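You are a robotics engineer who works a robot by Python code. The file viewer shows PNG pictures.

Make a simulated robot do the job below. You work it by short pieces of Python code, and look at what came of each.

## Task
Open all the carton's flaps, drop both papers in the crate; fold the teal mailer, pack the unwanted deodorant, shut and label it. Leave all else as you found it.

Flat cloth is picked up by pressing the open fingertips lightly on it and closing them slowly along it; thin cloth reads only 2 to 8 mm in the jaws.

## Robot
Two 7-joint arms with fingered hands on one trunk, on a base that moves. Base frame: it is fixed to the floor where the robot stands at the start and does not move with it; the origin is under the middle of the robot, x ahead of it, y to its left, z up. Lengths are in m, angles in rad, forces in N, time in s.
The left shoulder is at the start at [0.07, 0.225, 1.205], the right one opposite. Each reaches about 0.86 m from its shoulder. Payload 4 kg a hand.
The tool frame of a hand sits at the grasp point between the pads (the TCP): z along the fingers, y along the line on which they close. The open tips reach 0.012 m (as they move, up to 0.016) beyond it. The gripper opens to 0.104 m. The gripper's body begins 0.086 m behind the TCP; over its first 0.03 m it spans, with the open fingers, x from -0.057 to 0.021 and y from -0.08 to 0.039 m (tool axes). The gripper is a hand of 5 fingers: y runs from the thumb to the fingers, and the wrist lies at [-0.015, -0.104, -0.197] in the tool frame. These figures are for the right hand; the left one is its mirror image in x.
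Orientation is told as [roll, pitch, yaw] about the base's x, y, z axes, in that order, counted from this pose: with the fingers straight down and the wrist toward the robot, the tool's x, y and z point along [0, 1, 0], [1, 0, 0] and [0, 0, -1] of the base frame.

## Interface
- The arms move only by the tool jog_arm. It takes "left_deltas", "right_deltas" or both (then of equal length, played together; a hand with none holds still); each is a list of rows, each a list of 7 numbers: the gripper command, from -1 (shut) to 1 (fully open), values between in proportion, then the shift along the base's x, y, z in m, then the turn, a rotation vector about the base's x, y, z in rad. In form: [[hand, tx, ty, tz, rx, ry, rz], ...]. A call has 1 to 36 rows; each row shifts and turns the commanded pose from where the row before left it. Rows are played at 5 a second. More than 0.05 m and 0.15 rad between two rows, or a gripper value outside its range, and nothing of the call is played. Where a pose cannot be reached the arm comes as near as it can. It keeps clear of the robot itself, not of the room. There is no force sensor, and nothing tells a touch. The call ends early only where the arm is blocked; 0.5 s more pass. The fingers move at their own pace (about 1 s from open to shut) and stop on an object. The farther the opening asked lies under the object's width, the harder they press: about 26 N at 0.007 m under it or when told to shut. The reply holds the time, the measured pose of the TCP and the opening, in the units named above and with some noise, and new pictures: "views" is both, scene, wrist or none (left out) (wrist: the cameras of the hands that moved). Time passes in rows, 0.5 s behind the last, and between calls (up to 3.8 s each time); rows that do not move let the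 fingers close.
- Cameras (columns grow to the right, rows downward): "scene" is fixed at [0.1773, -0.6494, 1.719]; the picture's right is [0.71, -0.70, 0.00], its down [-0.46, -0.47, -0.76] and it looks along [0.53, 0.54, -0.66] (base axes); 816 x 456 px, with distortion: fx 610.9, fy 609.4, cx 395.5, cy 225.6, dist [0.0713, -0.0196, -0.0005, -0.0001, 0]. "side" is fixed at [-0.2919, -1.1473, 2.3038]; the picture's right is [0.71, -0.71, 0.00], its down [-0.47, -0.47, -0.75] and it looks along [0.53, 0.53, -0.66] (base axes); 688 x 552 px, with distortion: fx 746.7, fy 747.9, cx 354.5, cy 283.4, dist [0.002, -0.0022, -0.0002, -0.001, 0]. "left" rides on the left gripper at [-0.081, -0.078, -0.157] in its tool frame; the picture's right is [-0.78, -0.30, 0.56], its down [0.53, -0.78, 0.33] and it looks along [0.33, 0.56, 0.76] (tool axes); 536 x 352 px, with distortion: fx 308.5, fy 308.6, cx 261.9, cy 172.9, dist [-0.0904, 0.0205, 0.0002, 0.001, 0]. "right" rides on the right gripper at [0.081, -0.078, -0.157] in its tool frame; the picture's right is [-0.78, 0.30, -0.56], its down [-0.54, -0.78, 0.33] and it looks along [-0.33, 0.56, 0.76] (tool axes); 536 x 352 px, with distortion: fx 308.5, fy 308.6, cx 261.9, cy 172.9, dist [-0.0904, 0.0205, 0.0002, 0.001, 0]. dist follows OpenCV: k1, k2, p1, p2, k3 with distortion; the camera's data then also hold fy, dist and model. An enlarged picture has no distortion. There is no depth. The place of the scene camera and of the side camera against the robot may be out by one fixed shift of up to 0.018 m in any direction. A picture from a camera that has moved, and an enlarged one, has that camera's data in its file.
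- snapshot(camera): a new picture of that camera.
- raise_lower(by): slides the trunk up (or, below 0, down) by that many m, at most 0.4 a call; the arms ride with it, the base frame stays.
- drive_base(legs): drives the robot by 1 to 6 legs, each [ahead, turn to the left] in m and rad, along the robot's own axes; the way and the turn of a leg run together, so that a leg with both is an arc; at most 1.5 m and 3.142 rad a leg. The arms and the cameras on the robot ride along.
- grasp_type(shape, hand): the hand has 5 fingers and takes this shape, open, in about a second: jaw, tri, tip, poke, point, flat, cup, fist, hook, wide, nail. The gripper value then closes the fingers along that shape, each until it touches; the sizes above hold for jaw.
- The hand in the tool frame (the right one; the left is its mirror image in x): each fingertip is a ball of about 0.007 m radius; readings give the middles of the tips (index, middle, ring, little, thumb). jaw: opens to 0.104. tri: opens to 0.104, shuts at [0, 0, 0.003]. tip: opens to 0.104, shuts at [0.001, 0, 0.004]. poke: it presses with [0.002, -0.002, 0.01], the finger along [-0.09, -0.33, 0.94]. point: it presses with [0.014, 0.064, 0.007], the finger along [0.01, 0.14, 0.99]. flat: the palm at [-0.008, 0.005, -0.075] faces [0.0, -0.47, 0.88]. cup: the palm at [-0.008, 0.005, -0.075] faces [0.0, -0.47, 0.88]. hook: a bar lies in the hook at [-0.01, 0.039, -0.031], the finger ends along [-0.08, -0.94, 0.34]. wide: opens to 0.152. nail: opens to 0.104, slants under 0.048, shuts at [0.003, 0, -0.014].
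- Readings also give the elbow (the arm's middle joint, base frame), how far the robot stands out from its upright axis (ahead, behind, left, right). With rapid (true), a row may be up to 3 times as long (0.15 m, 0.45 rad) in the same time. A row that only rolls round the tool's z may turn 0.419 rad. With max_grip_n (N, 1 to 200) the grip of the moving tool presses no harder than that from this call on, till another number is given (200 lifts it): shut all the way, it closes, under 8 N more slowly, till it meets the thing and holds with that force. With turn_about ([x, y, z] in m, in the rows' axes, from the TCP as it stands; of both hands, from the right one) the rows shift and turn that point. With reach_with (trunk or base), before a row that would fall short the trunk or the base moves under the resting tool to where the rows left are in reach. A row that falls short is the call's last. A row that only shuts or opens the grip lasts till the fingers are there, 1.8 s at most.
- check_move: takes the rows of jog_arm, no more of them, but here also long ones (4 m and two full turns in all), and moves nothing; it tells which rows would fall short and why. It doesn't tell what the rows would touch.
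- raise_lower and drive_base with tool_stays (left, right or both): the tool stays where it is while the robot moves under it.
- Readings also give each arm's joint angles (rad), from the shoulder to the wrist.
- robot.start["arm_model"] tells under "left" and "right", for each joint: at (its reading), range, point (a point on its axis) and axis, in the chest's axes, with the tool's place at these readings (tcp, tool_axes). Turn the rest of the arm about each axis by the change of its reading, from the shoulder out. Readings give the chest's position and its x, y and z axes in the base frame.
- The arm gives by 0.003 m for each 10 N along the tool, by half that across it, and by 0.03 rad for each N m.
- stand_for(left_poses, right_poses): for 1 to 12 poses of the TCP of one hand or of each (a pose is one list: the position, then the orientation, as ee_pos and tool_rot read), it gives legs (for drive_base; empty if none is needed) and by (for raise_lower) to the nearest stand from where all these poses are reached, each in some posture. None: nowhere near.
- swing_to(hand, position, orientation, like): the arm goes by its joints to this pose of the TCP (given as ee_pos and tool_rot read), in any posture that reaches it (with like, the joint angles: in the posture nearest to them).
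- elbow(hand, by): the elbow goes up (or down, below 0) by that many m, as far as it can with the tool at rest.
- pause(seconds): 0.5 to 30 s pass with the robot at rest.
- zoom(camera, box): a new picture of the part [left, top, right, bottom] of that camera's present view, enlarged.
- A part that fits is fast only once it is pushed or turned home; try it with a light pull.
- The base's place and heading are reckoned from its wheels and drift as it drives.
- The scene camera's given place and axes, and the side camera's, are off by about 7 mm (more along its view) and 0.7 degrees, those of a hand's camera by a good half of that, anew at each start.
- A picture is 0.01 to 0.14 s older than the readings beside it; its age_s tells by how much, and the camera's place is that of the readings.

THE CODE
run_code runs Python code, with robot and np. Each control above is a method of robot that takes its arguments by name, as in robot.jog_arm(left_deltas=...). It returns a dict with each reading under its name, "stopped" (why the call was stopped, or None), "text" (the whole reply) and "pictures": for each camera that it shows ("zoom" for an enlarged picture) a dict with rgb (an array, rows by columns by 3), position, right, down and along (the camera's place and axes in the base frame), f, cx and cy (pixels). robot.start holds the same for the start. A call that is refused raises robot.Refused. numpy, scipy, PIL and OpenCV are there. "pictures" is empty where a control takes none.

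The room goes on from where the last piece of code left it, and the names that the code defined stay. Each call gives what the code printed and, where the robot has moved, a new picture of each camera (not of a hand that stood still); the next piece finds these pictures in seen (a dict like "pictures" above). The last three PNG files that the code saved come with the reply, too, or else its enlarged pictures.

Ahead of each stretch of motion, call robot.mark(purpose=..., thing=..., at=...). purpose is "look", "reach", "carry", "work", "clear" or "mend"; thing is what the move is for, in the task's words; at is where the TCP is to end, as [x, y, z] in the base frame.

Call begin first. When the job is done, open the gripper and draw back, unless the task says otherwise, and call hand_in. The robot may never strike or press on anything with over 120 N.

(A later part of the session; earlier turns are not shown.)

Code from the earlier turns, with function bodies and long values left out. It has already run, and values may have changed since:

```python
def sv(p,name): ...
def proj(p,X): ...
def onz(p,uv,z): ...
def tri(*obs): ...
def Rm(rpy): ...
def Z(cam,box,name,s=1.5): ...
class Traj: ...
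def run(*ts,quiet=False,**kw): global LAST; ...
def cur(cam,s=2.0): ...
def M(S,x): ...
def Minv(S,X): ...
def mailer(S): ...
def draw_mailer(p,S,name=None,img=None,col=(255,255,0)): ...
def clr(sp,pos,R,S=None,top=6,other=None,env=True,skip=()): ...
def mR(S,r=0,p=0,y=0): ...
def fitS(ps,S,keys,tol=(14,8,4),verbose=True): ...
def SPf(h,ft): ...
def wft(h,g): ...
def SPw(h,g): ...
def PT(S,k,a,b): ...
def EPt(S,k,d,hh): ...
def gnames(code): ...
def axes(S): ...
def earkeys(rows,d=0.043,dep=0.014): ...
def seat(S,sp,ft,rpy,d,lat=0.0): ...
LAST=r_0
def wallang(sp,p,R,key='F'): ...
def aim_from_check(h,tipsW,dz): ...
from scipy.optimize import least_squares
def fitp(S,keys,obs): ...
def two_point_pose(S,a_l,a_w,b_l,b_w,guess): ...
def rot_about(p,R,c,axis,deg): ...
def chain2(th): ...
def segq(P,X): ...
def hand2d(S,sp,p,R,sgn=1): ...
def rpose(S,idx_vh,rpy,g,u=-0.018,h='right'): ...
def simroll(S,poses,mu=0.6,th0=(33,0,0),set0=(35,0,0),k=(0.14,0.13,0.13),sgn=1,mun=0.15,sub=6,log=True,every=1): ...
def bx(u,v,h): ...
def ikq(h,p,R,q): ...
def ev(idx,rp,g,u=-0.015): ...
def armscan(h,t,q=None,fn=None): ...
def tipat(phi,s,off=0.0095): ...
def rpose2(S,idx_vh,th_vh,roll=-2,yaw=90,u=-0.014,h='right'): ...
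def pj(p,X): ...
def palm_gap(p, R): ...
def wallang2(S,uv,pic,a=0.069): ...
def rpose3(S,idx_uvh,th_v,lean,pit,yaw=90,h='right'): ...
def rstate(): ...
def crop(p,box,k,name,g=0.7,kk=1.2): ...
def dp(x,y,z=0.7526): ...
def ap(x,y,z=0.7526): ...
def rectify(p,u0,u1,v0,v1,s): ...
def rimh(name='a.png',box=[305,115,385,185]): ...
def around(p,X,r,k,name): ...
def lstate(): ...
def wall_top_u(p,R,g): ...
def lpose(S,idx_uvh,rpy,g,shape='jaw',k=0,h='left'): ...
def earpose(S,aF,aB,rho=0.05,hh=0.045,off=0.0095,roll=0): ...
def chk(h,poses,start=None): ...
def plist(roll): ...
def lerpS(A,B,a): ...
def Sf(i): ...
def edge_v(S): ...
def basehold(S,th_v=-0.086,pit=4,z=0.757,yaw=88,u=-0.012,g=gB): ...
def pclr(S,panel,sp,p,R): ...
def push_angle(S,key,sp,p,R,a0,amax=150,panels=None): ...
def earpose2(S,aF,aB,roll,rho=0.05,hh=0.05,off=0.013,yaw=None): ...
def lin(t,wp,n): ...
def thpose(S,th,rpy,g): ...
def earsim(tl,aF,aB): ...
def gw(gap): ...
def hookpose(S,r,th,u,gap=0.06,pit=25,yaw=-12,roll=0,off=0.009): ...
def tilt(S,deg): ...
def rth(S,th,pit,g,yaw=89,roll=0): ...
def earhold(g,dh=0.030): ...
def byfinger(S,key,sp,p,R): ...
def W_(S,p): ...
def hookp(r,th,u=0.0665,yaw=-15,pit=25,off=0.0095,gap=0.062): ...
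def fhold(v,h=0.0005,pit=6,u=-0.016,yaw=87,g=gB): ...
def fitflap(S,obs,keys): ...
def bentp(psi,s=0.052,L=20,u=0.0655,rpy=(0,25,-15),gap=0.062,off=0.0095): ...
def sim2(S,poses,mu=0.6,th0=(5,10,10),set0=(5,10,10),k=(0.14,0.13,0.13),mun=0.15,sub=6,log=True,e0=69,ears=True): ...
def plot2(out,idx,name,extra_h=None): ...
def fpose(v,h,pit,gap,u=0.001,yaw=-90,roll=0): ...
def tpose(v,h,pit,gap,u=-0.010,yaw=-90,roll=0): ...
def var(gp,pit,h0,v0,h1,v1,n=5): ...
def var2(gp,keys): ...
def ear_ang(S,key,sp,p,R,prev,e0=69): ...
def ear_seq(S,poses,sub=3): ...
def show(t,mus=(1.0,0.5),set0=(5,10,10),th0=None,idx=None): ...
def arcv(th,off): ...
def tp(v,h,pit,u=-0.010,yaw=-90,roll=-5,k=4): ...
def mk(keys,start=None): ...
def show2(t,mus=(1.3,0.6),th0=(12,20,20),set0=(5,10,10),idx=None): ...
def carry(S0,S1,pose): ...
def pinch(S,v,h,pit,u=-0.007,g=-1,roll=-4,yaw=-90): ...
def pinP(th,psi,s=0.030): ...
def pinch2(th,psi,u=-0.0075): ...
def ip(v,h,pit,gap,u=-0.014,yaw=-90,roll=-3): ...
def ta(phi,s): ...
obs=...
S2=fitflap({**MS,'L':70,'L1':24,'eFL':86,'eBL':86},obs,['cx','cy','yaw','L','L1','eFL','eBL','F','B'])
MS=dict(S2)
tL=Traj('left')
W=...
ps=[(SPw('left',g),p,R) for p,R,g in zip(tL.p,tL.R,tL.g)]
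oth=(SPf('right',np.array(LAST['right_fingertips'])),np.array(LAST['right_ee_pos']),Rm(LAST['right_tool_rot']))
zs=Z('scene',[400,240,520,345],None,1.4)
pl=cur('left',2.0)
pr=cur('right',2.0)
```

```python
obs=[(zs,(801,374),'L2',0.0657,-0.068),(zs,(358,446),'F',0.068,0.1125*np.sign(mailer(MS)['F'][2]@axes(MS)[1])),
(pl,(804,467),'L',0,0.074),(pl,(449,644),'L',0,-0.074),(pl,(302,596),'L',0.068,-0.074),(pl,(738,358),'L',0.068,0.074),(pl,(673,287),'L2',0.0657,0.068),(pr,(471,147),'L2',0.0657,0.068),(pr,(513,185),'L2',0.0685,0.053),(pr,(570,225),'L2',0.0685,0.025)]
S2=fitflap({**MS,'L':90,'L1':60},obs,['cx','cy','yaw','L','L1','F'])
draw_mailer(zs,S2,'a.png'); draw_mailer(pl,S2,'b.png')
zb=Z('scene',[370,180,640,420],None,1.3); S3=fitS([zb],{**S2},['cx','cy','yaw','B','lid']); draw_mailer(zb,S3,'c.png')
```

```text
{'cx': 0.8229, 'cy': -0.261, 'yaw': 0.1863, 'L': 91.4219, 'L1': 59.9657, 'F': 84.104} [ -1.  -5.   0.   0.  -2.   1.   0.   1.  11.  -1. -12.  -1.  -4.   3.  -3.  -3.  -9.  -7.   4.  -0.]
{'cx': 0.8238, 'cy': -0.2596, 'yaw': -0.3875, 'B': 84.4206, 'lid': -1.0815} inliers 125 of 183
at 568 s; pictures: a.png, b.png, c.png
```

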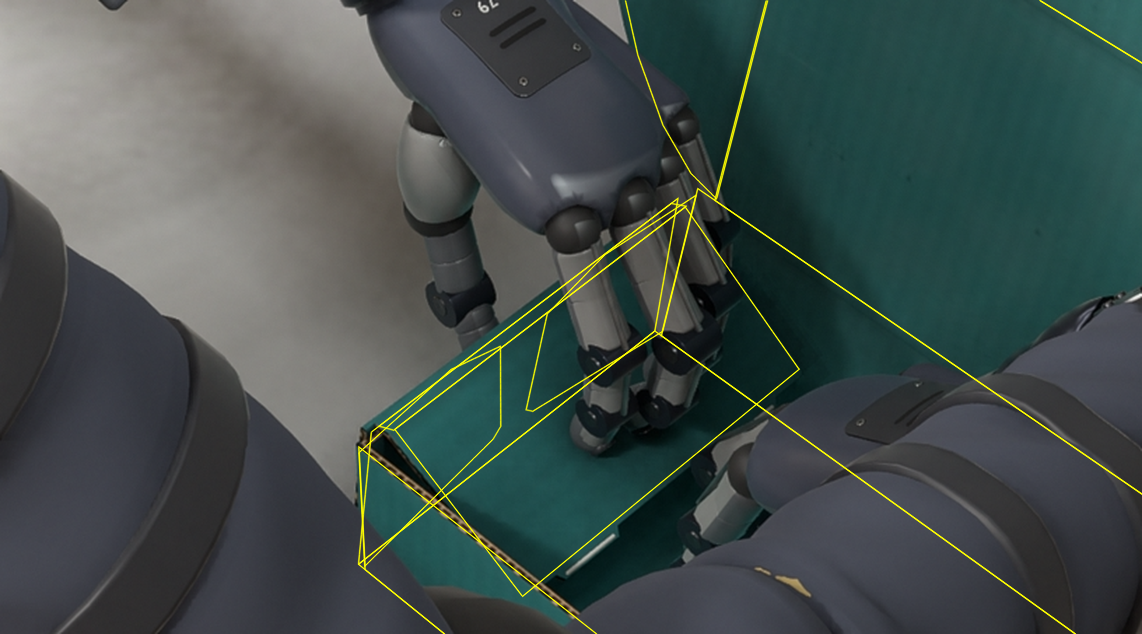

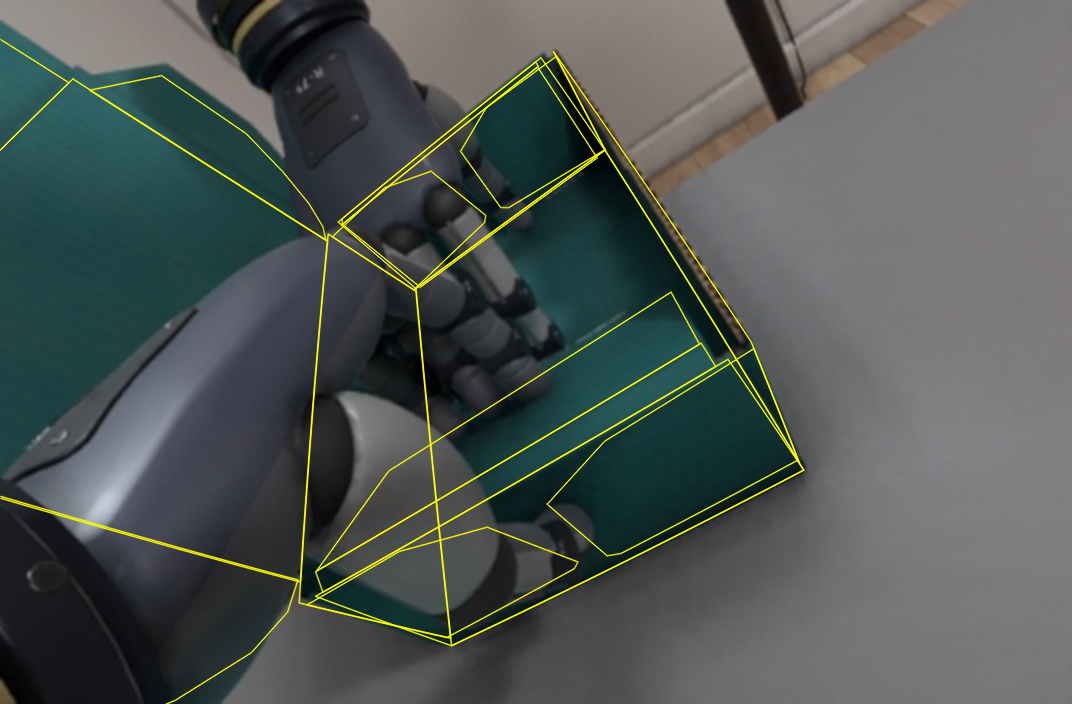

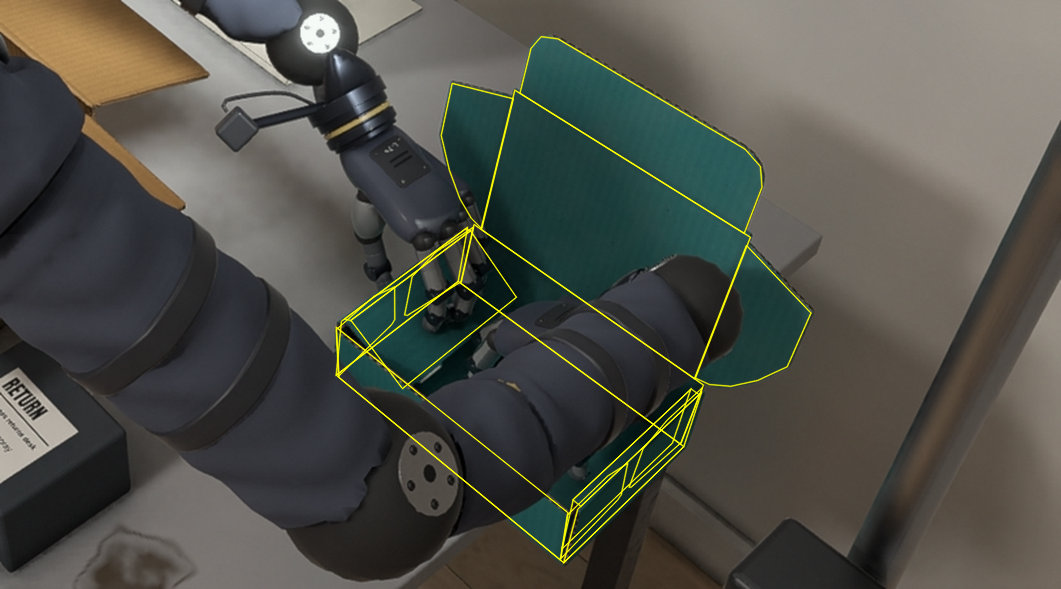

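```python
MS.update(cx=0.823,cy=-0.2603,yaw=0.0,L=90,L1=60,L2=60,eFL=90,eBL=90,F=86,B=84,lid=-1)
SL={**MS,'L1':72,'L2':108}
Pw=chain2(np.radians([90,72,108])); outs=[]
for gap in (0.03,0.08):
    for pit in (-20,0,12):
        p,R,g=ip(0.1005,0.028,pit,gap,roll=0); sp=SPw('left',g); X,r,n,m=hand2d(MS,sp,p,R,-1); outs.append((0,0,Pw,X,r,m))
        print(gap,pit,clr(sp,p,R,SL,top=4,skip=('eFL','eBL','table')))
plot2(outs,range(6),'a.png',hand2d(MS,*oth,-1))
```

```text
0.03 -20 -4.8 L2 lit2- | -4.7 L1 lit2- | -4.3 L2 lit3- | -2.4 L1 idx1-
0.03 0 0.3 L2 idx3- | 0.3 L2 mid3- | 1.3 L2 ring3- | 1.9 L2 lit3-
0.03 12 0.3 L2 idx3- | 0.3 L2 mid3- | 2.1 L2 ring3- | 5.6 L2 lit3-
0.08 -20 -15.5 flapFar wrist- | -10.2 L2 mid1- | -9.7 L2 ring2+ | -9.5 L2 mid2-
0.08 0 -1.9 L1 idx1- | -1.9 L2 idx1- | -1.4 L1 lit2+ | -1.4 L2 lit2-
0.08 12 0.2 L2 mid3- | 0.3 L2 idx3- | 2.0 L2 ring3- | 3.8 L2 lit3-
at 568 s; pictures: a.png
```

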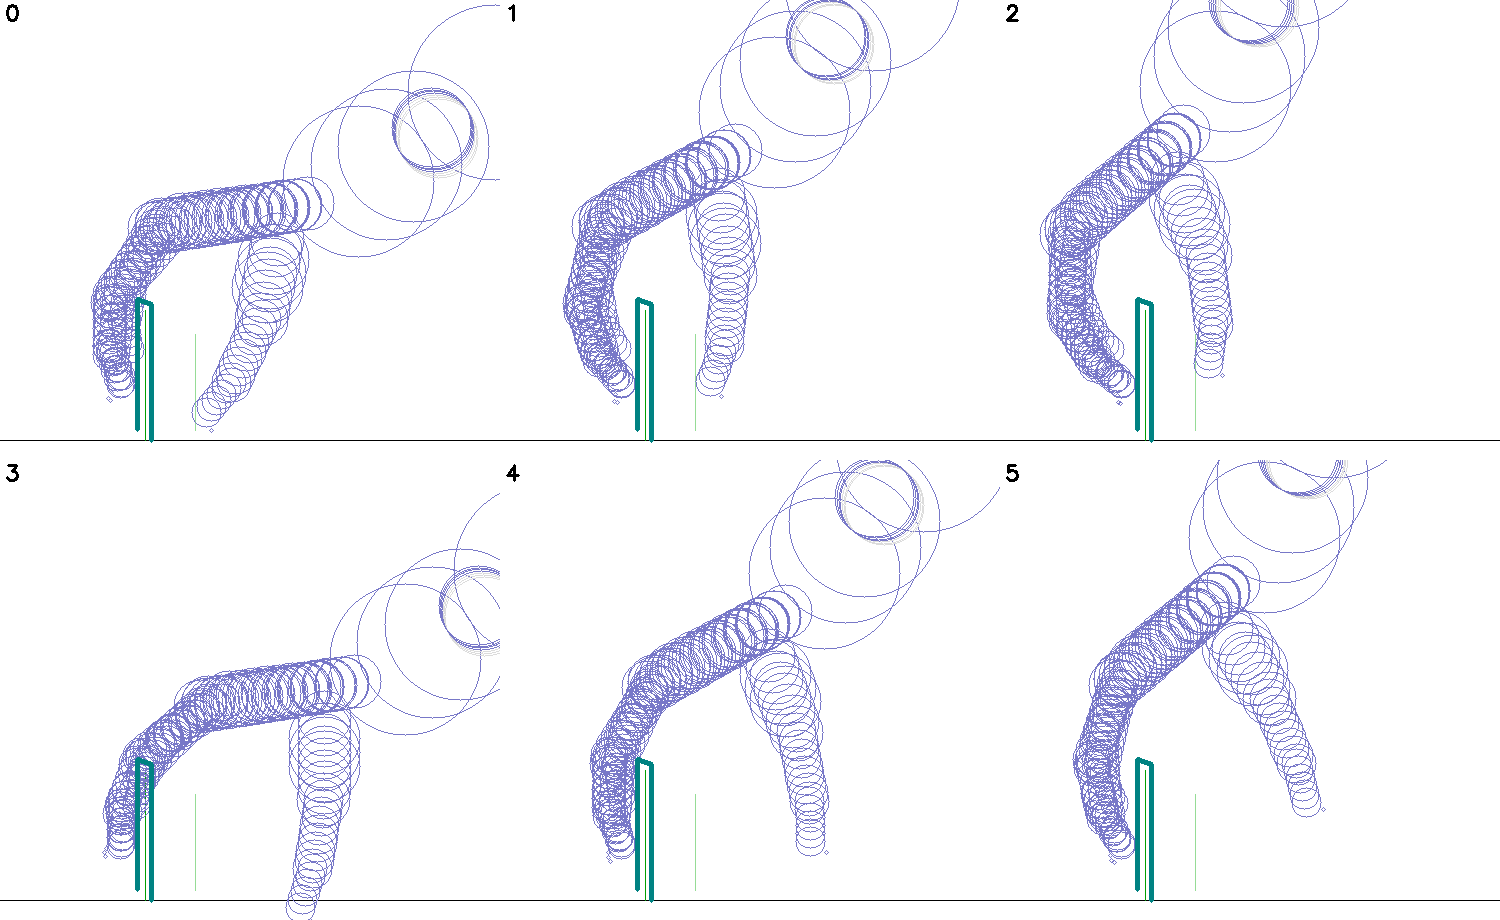

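```python
def rimc(p,R,sp,corner=(0.1085,0.0705)):
    X,r,n,m=hand2d(MS,sp,p,R,1); d=X-np.array(corner); e=np.linalg.norm(d,axis=1)-r; o=[]
    for f in ('idx','mid','ring','lit'):
        j=[i for i in range(len(n)) if n[i].startswith(f)]; i=j[int(np.argmin(e[j]))]; o.append('%s %.1f/%d'%(n[i],e[i]*1000,np.degrees(np.arctan2(d[i,1],-d[i,0]))))
    return ' '.join(o)
for gap,pit,yaw in ((0.036,-10,-92),(0.036,-14,-92),(0.036,-17,-93),(0.02,-18,-93),(0.08,0,-92)):
    for hh in (0.034,0.027,0.020):
        p,R,g=ip(0.1015,hh,pit,gap,yaw=yaw,roll=-4); sp=SPw('left',g)
        print(gap,pit,hh,rimc(p,R,sp),'|',clr(sp,p,R,None,top=2))
```

```text
0.036 -10 0.034 idx2 5.5/0 mid1 8.8/19 ring1 10.6/25 lit2 3.6/4 | 17.6 table thN+ | 19.5 table th3+
0.036 -10 0.027 idx1 3.0/29 mid1 6.1/30 ring1 7.3/36 lit2 3.5/-7 | 10.6 table thN+ | 12.5 table th3+
0.036 -10 0.02 idx1 0.2/21 mid1 3.2/24 ring1 3.8/33 lit1 0.6/23 | 3.6 table thN+ | 5.5 table th3+
0.036 -14 0.034 idx2 3.0/2 mid1 6.2/25 ring1 8.1/32 lit2 1.0/6 | 13.8 table thN+ | 16.0 table th3+
0.036 -14 0.027 idx1 0.2/40 mid1 3.2/18 ring1 4.3/27 lit2 0.5/17 | 6.8 table thN+ | 9.0 table th3+
0.036 -14 0.02 idx1 -3.2/34 mid1 -0.1/35 ring1 0.7/46 lit1 -2.8/35 | -0.2 table thN+ | 2.0 table th3+
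0.036 -17 0.034 idx2 1.0/3 mid1 4.6/29 ring1 6.8/36 lit2 -0.0/7 | 11.0 table thN+ | 13.4 table th3+
0.036 -17 0.027 idx1 -2.0/16 mid1 1.2/22 ring1 2.7/32 lit2 -1.0/20 | 4.0 table thN+ | 6.4 table th3+
0.036 -17 0.02 idx1 -5.3/54 mid1 -2.1/46 ring1 -1.3/23 lit1 -4.4/45 | -3.0 table thN+ | -0.6 table th3+
0.02 -18 0.034 idx2 2.5/3 mid1 6.7/26 ring1 9.1/31 lit2 1.5/2 | 14.9 table thN+ | 17.5 table th3+
0.02 -18 0.027 idx1 0.2/14 mid1 3.9/20 ring1 5.6/26 lit2 0.9/12 | 7.9 table thN+ | 10.5 table th3+
0.02 -18 0.02 idx1 -2.5/36 mid1 1.4/36 ring1 2.3/19 lit1 -2.3/27 | 0.9 table thN+ | 3.5 table th3+
0.08 0 0.034 idx2 0.0/5 mid1 3.8/30 ring2 5.2/4 lit2 0.7/-1 | 24.2 table midN+ | 26.3 table mid3+
0.08 0 0.027 idx1 -2.6/20 mid1 0.6/23 ring1 1.5/36 lit2 -0.8/10 | 17.2 table midN+ | 19.3 table mid3+
0.08 0 0.02 idx1 -5.1/-3 mid1 -2.4/9 ring1 -2.2/30 lit1 -2.5/25 | 10.2 table midN+ | 12.3 table mid3+
at 568 s; pictures: none, as the robot has not moved
```

```python
lstate()
tL=Traj('left')
W=[ip(0.0715,0.0465,-9,0.040,roll=-3),ip(0.0785,0.039,-6,0.034,roll=-3),ip(0.087,0.036,-4,0.036,yaw=-91,roll=-4),ip(0.095,0.035,-4,0.044,yaw=-92,roll=-4),ip(0.1025,0.034,-4,0.050,yaw=-92,roll=-4)]
for w in W: tL.add(*w)
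ps=[(SPw('left',g),p,R) for p,R,g in zip(tL.p,tL.R,tL.g)]
print('thumb',[tuple(np.round(Minv(MS,p+R@wft('left',g)[4])[1:]*1000).astype(int).tolist()) for p,R,g in zip(tL.p,tL.R,tL.g)])
o=simroll(MS,ps,mu=0.9,mun=0.5,th0=(90,64,56),set0=(46,31,26),sgn=-1,sub=12)
print([clr(sp,p,R,None,top=1,other=oth,skip=('table',)) for sp,p,R in ps]); print(armscan('left',tL)[0]); print(rimc(tL.p[-1],tL.R[-1],ps[-1][0]))
```

```text
L tcp [-0.008   0.0992  0.0538] defl [ 2.  -0.2  1.3] gap 0.0427
[[-0.0142, 0.0723, 0.0555], [0.0023, 0.0686, 0.0574], [0.0195, 0.0719, 0.0583], [0.0345, 0.0721, 0.0705], [-0.0098, 0.1221, 0.0471]]
thumb [(129, 44), (126, 39), (127, 35), (138, 33), (154, 31), (167, 30)]
0 [83. 67. 57.] mid3@2:0.9N/51 th3@0:0.6N/45 midN@2:0.4N/59
1 [85. 70. 63.] idx3@2:0.3N/49 mid3@2:1.2N/50 th3@0:1.9N/39
2 [86. 71. 74.] idx3@2:0.7N/47 mid3@2:1.4N/48
3 [87. 71. 85.] idx3@2:1.2N/43 mid3@2:1.5N/44
4 [88. 75. 93.] idx3@2:1.7N/38 mid3@2:1.4N/40
5 [89. 83. 97.] idx3@2:2.2N/35 mid3@2:1.3N/37 lit3@2:0.2N/20
['19.8 other mid2+', '16.9 other mid2+', '21.2 other mid2+', '27.9 other mid2+', '36.2 other mid2+', '']
[73, 79, 84, 85, 79, 73]
idx2 5.7/0 mid1 8.6/17 ring1 10.2/25 lit2 3.8/7
at 568 s; pictures: none, as the robot has not moved
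```

```python
tL=Traj('left')
W=[ip(0.0715,0.0465,-9,0.043,roll=-3),ip(0.0785,0.039,-6,0.040,roll=-3),ip(0.087,0.036,-4,0.042,yaw=-91,roll=-4),ip(0.095,0.035,-4,0.047,yaw=-92,roll=-4),ip(0.1015,0.034,-4,0.050,yaw=-92,roll=-4)]
for w in W: tL.add(*w)
run(tL); lstate(); rstate()
zs=Z('scene',[405,265,505,350],None,1.4); sv(zs,'a.png'); pl=cur('left',2.0); sv(pl,'b.png'); pr=Z('right',[200,0,440,160],None,2.0); sv(pr,'c.png')
```

```text
TEXT: ["left joints allow a turn about the tool's z of: [0.349, -0.175]"]
t 569.4 stopped None chest [0.3458, 0.0564, 1.3002] base [0.3462, 0.0576, -0.084]
  left wide pos [0.8165, -0.1285, 0.7848] rpy [ -3.7  -4.5 -92. ] gap 0.0523 err mm [ 0.2 -1.6 -1.4] deg [-0.5 -0.3  0. ]
    q [1.016, -0.031, -1.78, 0.841, -1.154, 0.571, 2.119] elbow [0.7092, 0.226, 1.1253]
L tcp [-0.0065  0.1318  0.0335] defl [ 0.2 -1.6 -1.4] gap 0.0523
[[-0.0137, 0.0977, 0.033], [0.0027, 0.0969, 0.0312], [0.0199, 0.0975, 0.0344], [0.0355, 0.0964, 0.0461], [-0.0063, 0.1645, 0.0278]]
tcp [-0.0099 -0.0245  0.0157] defl [-1.6  1.7  6.1] gap 0.0888
[[-0.0111, 0.0277, 0.009], [0.0068, 0.0309, 0.0085], [0.0227, 0.0245, 0.0114], [0.0381, 0.0245, 0.0283], [-0.015, -0.0765, 0.0158]]
at 569 s; pictures: scene, left, side, a.png, b.png, c.png
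```

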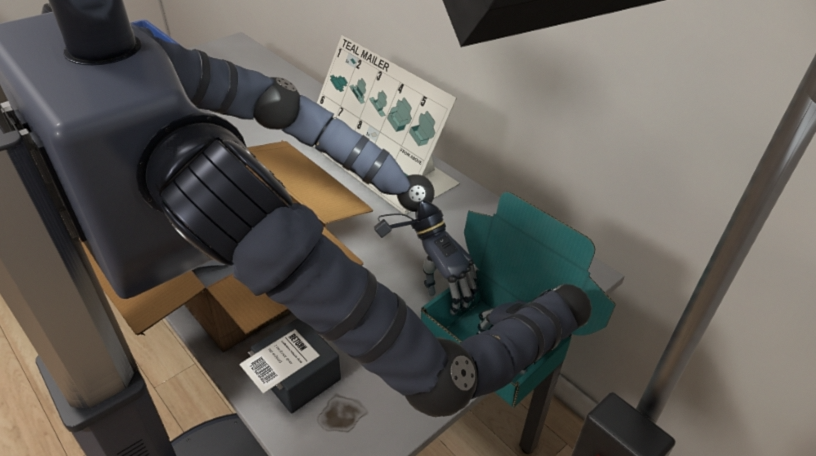

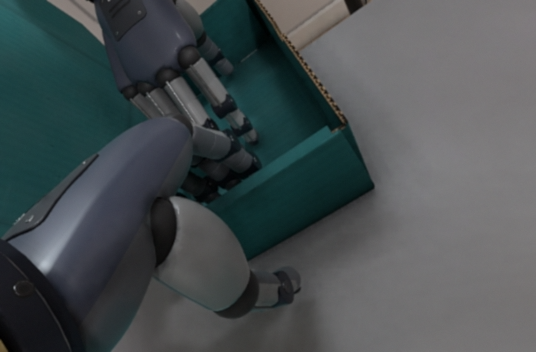

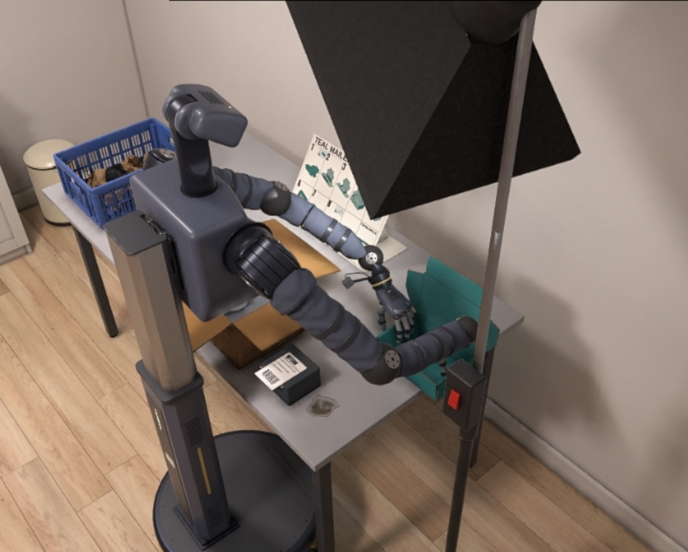

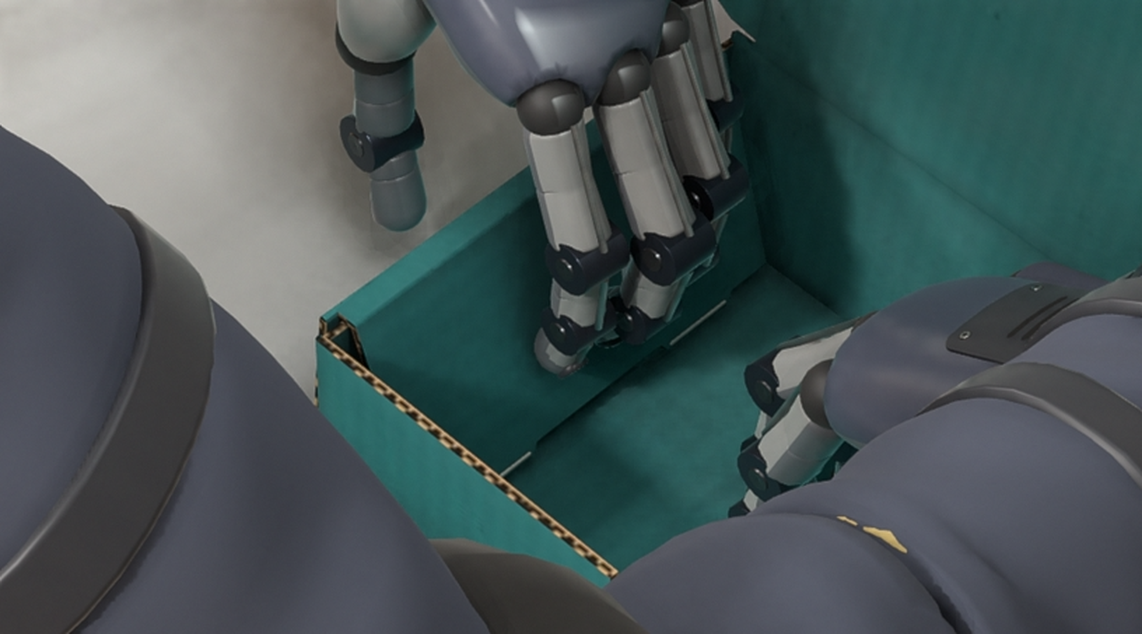

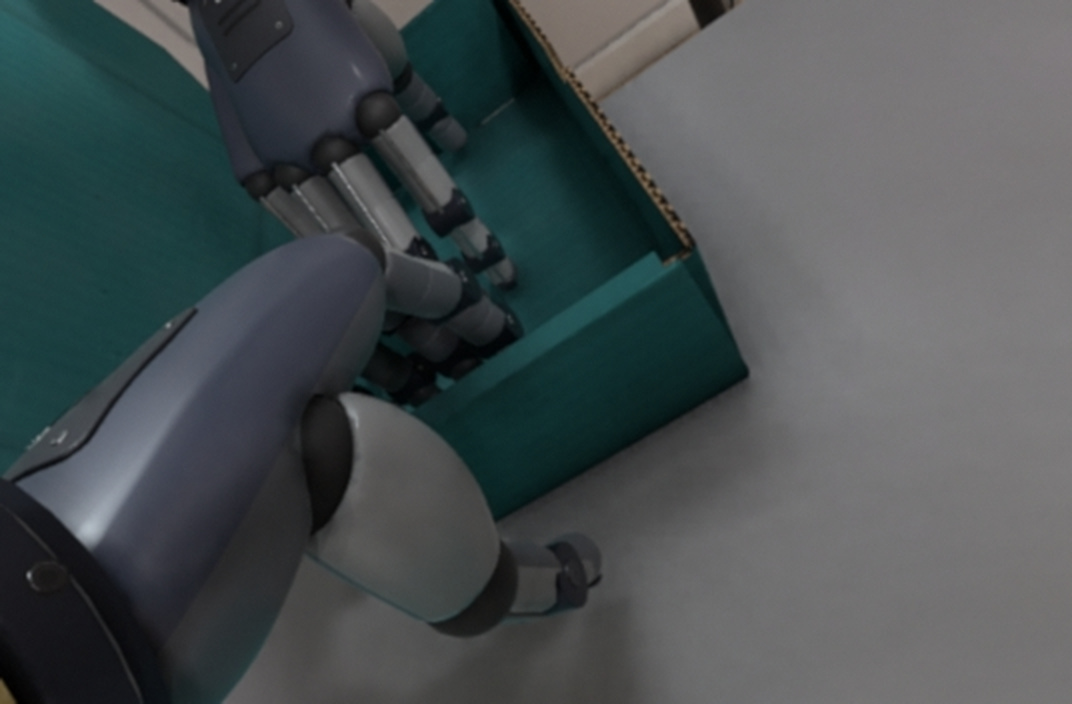

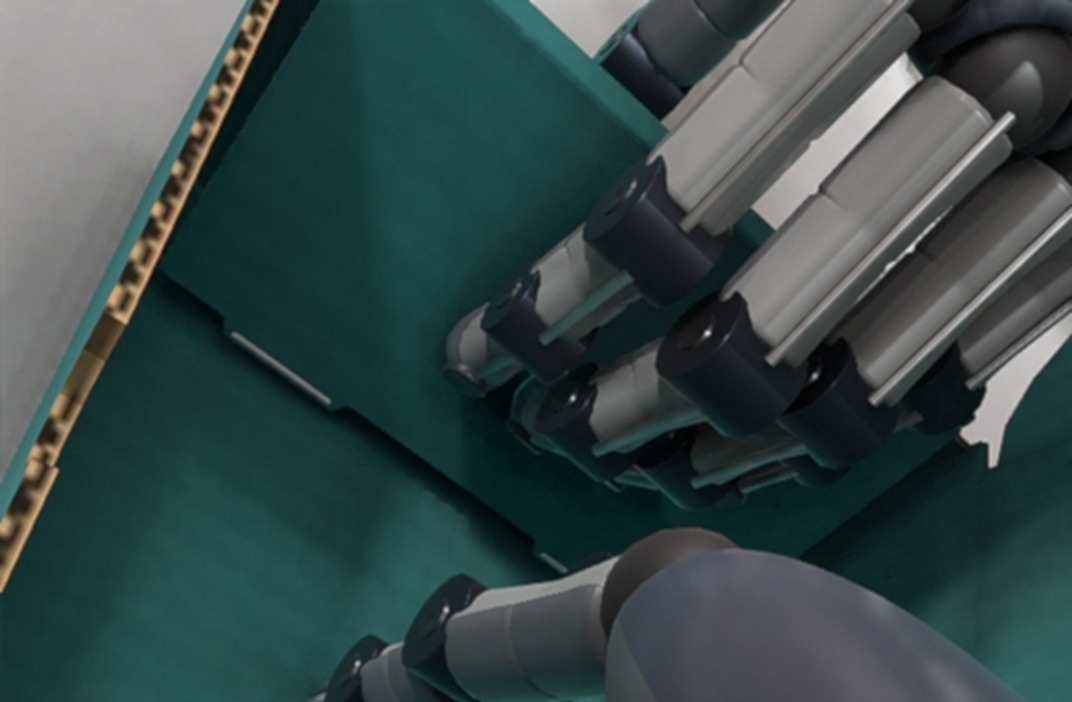

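```python
def fit2(S,obs,keys):
    def res(x):
        T=dict(S); T.update(zip(keys,x)); out=[]
        for pic,uv,k,a,b in obs:
            P=EPt(T,k,a,b) if k[0] in 'ew' else PT(T,k,a,b)
            out+=list(np.array(proj(pic,P)).ravel()[:2]-np.array(uv))
        return out
    r=least_squares(res,[S[k] for k in keys],x_scale=[0.001 if k in('cx','cy') else 1 for k in keys]); T=dict(S); T.update(zip(keys,r.x))
    print({k:round(float(v),4) for k,v in zip(keys,r.x)},np.round(r.fun,0)); return T
obs=[(pl,(748,373),'L',0,0.074),(pl,(684,261),'L',0.068,0.074),(zs,(317,402),'L',0,0.074),(zs,(321,318),'L',0.068,0.074)]
zb=Z('scene',[370,180,640,420],None,1.3); S3=fitS([zb],{**MS,'cy':-0.253,'cx':0.82},['cx','cy','yaw','B','lid']); 
S2=fit2({**S3,'L':89},obs,['cx','cy','L'])
for pic,uv in ((pr,(232,335)),(pr,(329,402)),(zs,(530,452)),(zs,(671,345)),(zs,(726,301))):
    X=onz(pic,uv,S2['z']+0.0025); print(np.round(Minv(S2,X),4), np.round(Minv(S3,X),4))
print(tri((pr,(329,402)),(zs,(530,452))), np.round(Minv(S2,tri((pr,(329,402)),(zs,(530,452)))[0]),4))
z2=Z('scene',[420,298,460,330],'a.png',1.4); z3=Z('left',[310,105,370,150],'b.png',2.0); draw_mailer(zb,S3,'c.png')
```

```text
{'cx': 0.8335, 'cy': -0.2505, 'yaw': -0.6544, 'B': 93.6139, 'lid': -10.3154} inliers 131 of 162
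{'cx': 0.824, 'cy': -0.2423, 'L': 97.1228} [  5.  31. -15.  18. -18.  59.  11.  -4.]
[-0.0499  0.0769  0.0025] [-0.0596  0.085   0.0025]
[-0.0271  0.0774  0.0025] [-0.0367  0.0855  0.0025]
[-0.0277  0.0747  0.0025] [-0.0374  0.0828  0.0025]
[0.0278 0.0741 0.0025] [0.0182 0.0822 0.0025]
[0.0508 0.0744 0.0025] [0.0411 0.0825 0.0025]
(array([ 0.7959, -0.1683,  0.7568]), [0.0007, 0.0007]) [-0.0289  0.0736  0.0055]
at 569 s; pictures: a.png, b.png, c.png
```

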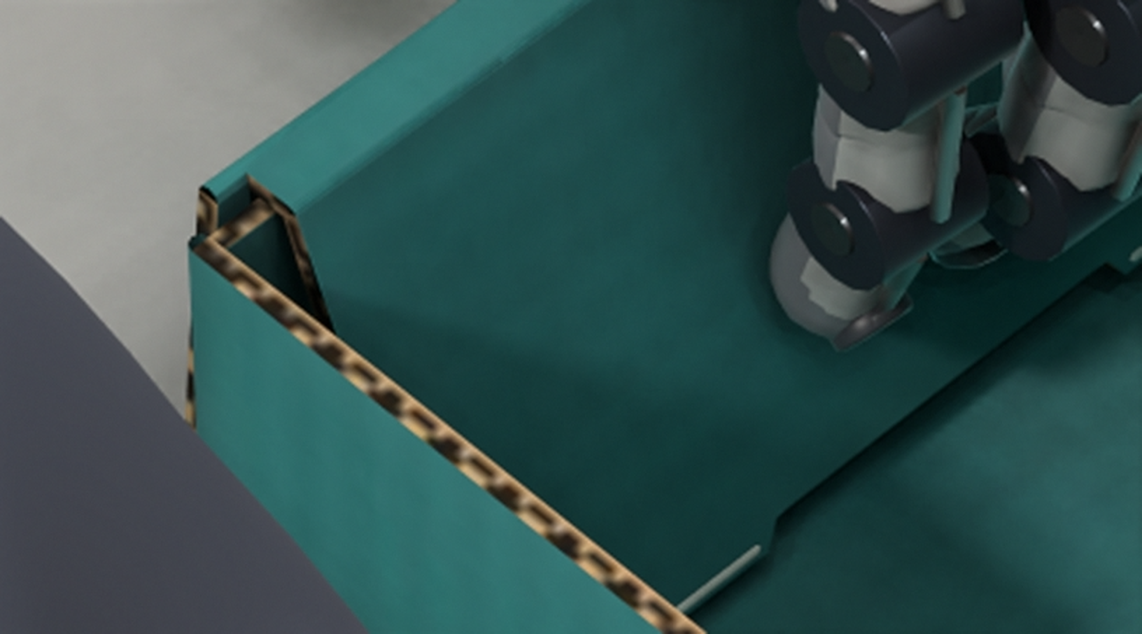

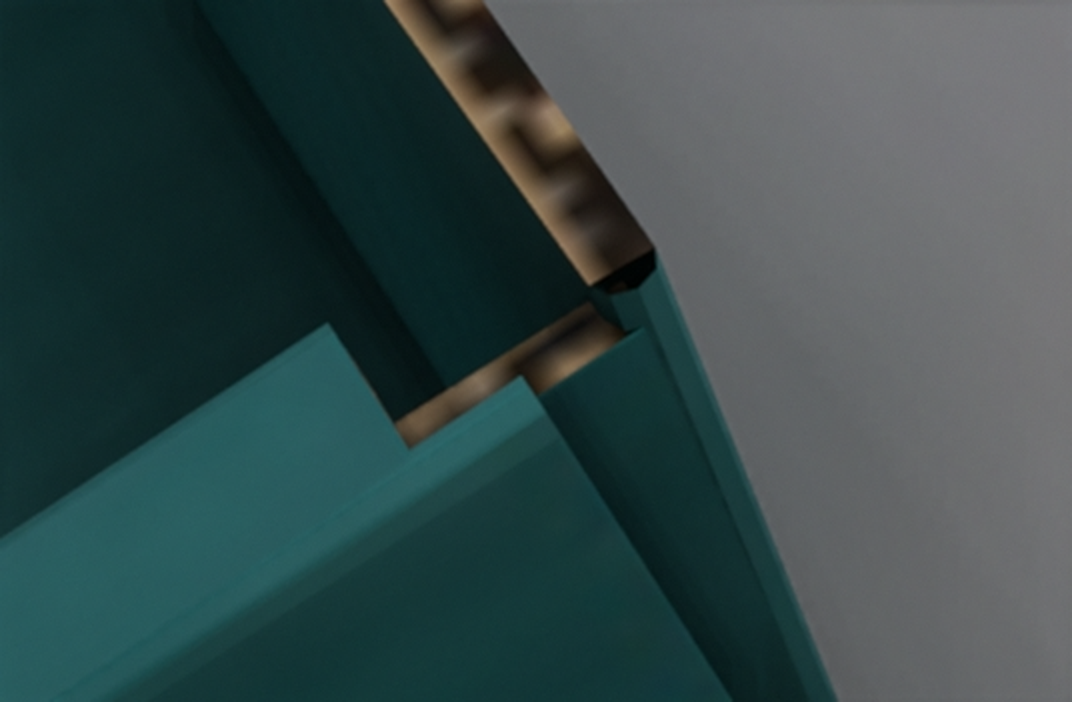

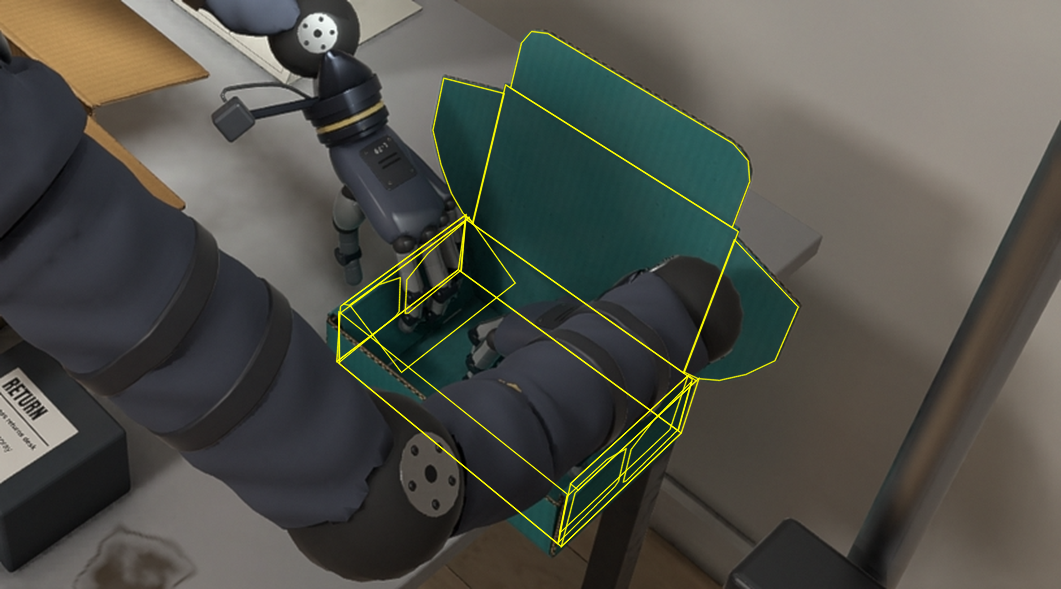

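```python
sF=np.sign(mailer(MS)['F'][2]@axes(MS)[1])
obs=[(pl,(748,373),'L',0,0.074),(pl,(684,261),'L',0.068,0.074),(pl,(692,248),'F',0.068,0.1125*sF),(zs,(321,318),'L',0.068,0.074),(zs,(318,338),'F',0.068,0.1125*sF),
(zb,(444,77),'wL',0.058,0.115),(zb,(433,130),'wL',0.058,0.062),(zb,(799,305),'wR',0.058,0.115),(zb,(551,556),'F',0,-0.1125*sF)]
S2=fit2({**MS,'cy':-0.252},obs,['cx','cy','yaw','L','F','B'])
obs+=[(pr,(232,335),'L2',0.068,0.0505),(pr,(329,402),'L2',0.068,0.0275),(zs,(530,452),'L2',0.068,0.0275),(zs,(671,345),'L2',0.068,-0.0275),(zs,(726,301),'L2',0.068,-0.0505),(pl,(655,253),'L2',0,0.070),(zs,(355,325),'L2',0,0.070)]
S2=fit2({**S2,'L1':85,'L2':75},obs,['cx','cy','yaw','L','F','B','L1','L2'])
print(np.round(Minv(S2,PT(S2,'L2',0.069,0)),4),np.round(Minv(S2,PT(S2,'L2',0,0)),4))
draw_mailer(zs,S2,'a.png'); draw_mailer(zb,S2,'c.png'); MS=dict(S2); lstate(); rstate()
```

```text
{'cx': 0.8204, 'cy': -0.2512, 'yaw': -0.1787, 'L': 89.52, 'F': 86.3713, 'B': 82.9522} [ 3.  1. -2.  5. -1. -1. -0.  5.  1.  2. -0.  1. -1.  0.  1. -0. -3. -1.]
{'cx': 0.8219, 'cy': -0.2509, 'yaw': 0.1294, 'L': 89.538, 'F': 85.5776, 'B': 83.3187, 'L1': 75.1827, 'L2': 79.5217} [  0.   3.  -5.   7.  -1.  -1.   3.   3.   1.   2.  -1.   1.  -2.  -0.   1.  -2.  -1.  -3. -10.  -5.  -5.  -2.   5.  -0.   1.  -3.   1.  -3.  -4.   3.  -1.  -2.]
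[-0.      0.0793  0.0077] [-0.      0.1093  0.0698]
L tcp [-0.0052  0.1224  0.0335] defl [ 0.2 -1.6 -1.4] gap 0.0523
[[-0.0125, 0.0883, 0.033], [0.0039, 0.0874, 0.0312], [0.0211, 0.088, 0.0344], [0.0368, 0.0869, 0.0461], [-0.0048, 0.155, 0.0278]]
tcp [-0.0089 -0.0339  0.0157] defl [-1.6  1.7  6.1] gap 0.0888
[[-0.0099, 0.0183, 0.009], [0.008, 0.0214, 0.0085], [0.0238, 0.015, 0.0114], [0.0392, 0.015, 0.0283], [-0.0142, -0.0859, 0.0158]]
at 569 s; pictures: a.png, c.png
```

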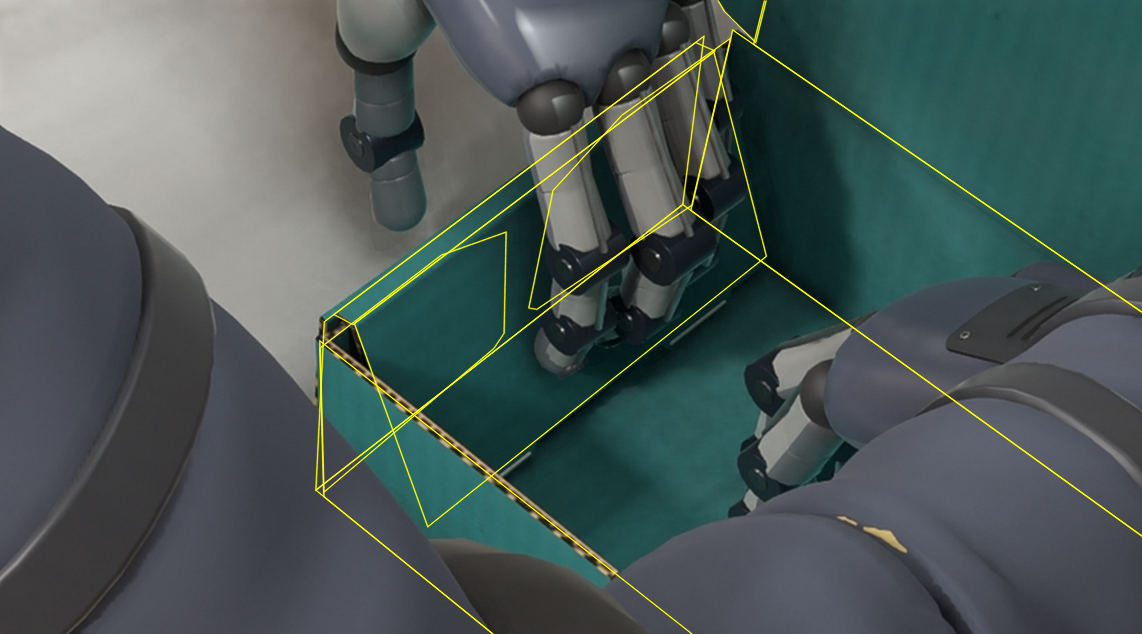

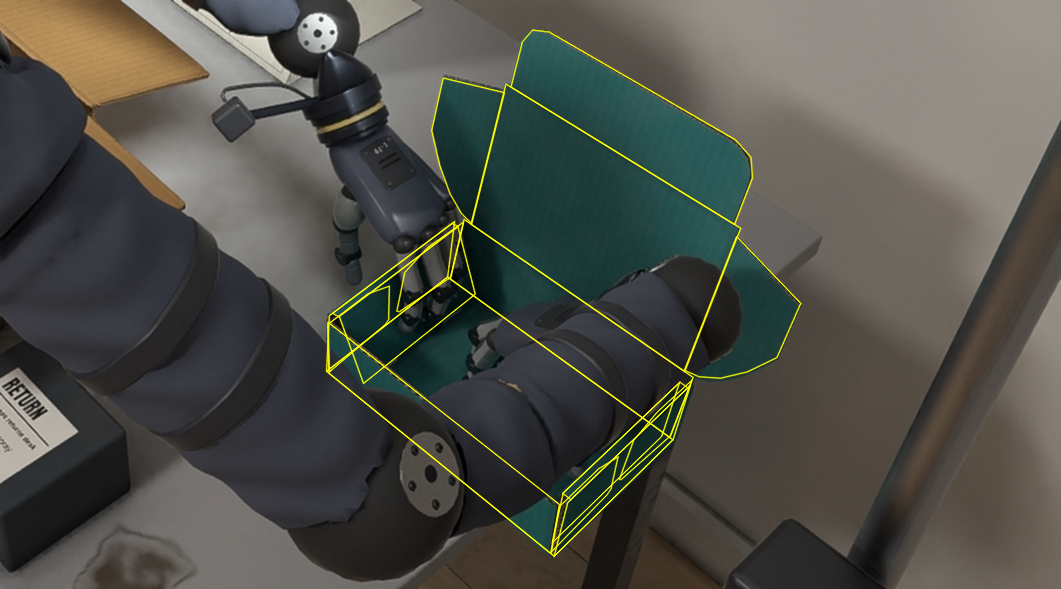

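```python
def pw(v,h,pit,gap,u=0.008,yaw=-90,roll=-3):
    R=mR(MS,roll,pit,yaw); return M(MS,np.array([u,v,h]))-R@np.array([0,0,0.003]),R,gw(gap)
tL=Traj('left')
for w in [pw(0.1185,0.031,-3,0.050,u=-0.002,yaw=-91.5),pw(0.112,0.031,-2,0.040,u=0.003,yaw=-91),pw(0.108,0.030,-1,0.028,u=0.007),pw(0.110,0.030,0,0.016),pw(0.113,0.030,1,0.0),pw(0.1132,0.030,1,0.0)]: tL.add(*w)
oth=(SPf('right',np.array(LAST['right_fingertips'])),np.array(LAST['right_ee_pos']),Rm(LAST['right_tool_rot']))
print([clr(SPw('left',max(g,gw(0.008))),p,R,MS,top=2,other=oth,skip=('table','L','L1','L2','eFL','eBL','base')) for p,R,g in zip(tL.p,tL.R,tL.g)][1::2])
print(robot.check_move(left_deltas=tL.rows())['text'][:30])
robot.mark(purpose='work',thing='teal mailer left inner wall, against the ears',at=[float(x) for x in tL.p[-1]])
run(tL,max_grip_n=20); lstate(); rstate()
zs=Z('scene',[405,265,505,350],None,1.4); sv(zs,'a.png'); pl=cur('left',2.0); sv(pl,'b.png'); pr=Z('right',[200,0,440,160],None,2.0); sv(pr,'c.png')
```

```text
['25.6 lid palm+ | 25.8 wL palm+', '16.0 lid palm+ | 18.9 wL palm+', '14.9 lid palm+ | 17.4 wL palm+']
every row is in reach
left fin
TEXT: ["left joints allow a turn about the tool's z of: [0.175, -0.175]"]
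t 571.1 stopped None chest [0.345, 0.0585, 1.3024] base [0.3462, 0.0576, -0.084]
  left wide pos [0.8299, -0.139, 0.7832] rpy [ -2.6   0.6 -90.1] gap 0.0336 err mm [ 0.1 -1.3 -1.1] deg [-0.4 -0.4 -0.3]
    q [0.976, -0.124, -1.648, 0.71, -1.421, 0.675, 2.253] elbow [0.6988, 0.1918, 1.1163]
L tcp [0.0082 0.1119 0.0319] defl [ 0.1 -1.3 -1.1] gap 0.0336
[[0.0023, 0.088, 0.0293], [0.0183, 0.0868, 0.0278], [0.0344, 0.0858, 0.03], [0.0513, 0.0898, 0.0412], [0.0073, 0.1288, 0.0309]]
tcp [-0.0086 -0.0336  0.0162] defl [-1.3  2.   6.6] gap 0.0858
[[-0.0096, 0.0186, 0.0095], [0.007, 0.0131, 0.0082], [0.0241, 0.0153, 0.0119], [0.0395, 0.0153, 0.0288], [-0.0139, -0.0856, 0.0163]]
at 572 s; pictures: scene, left, side, a.png, b.png, c.png
```

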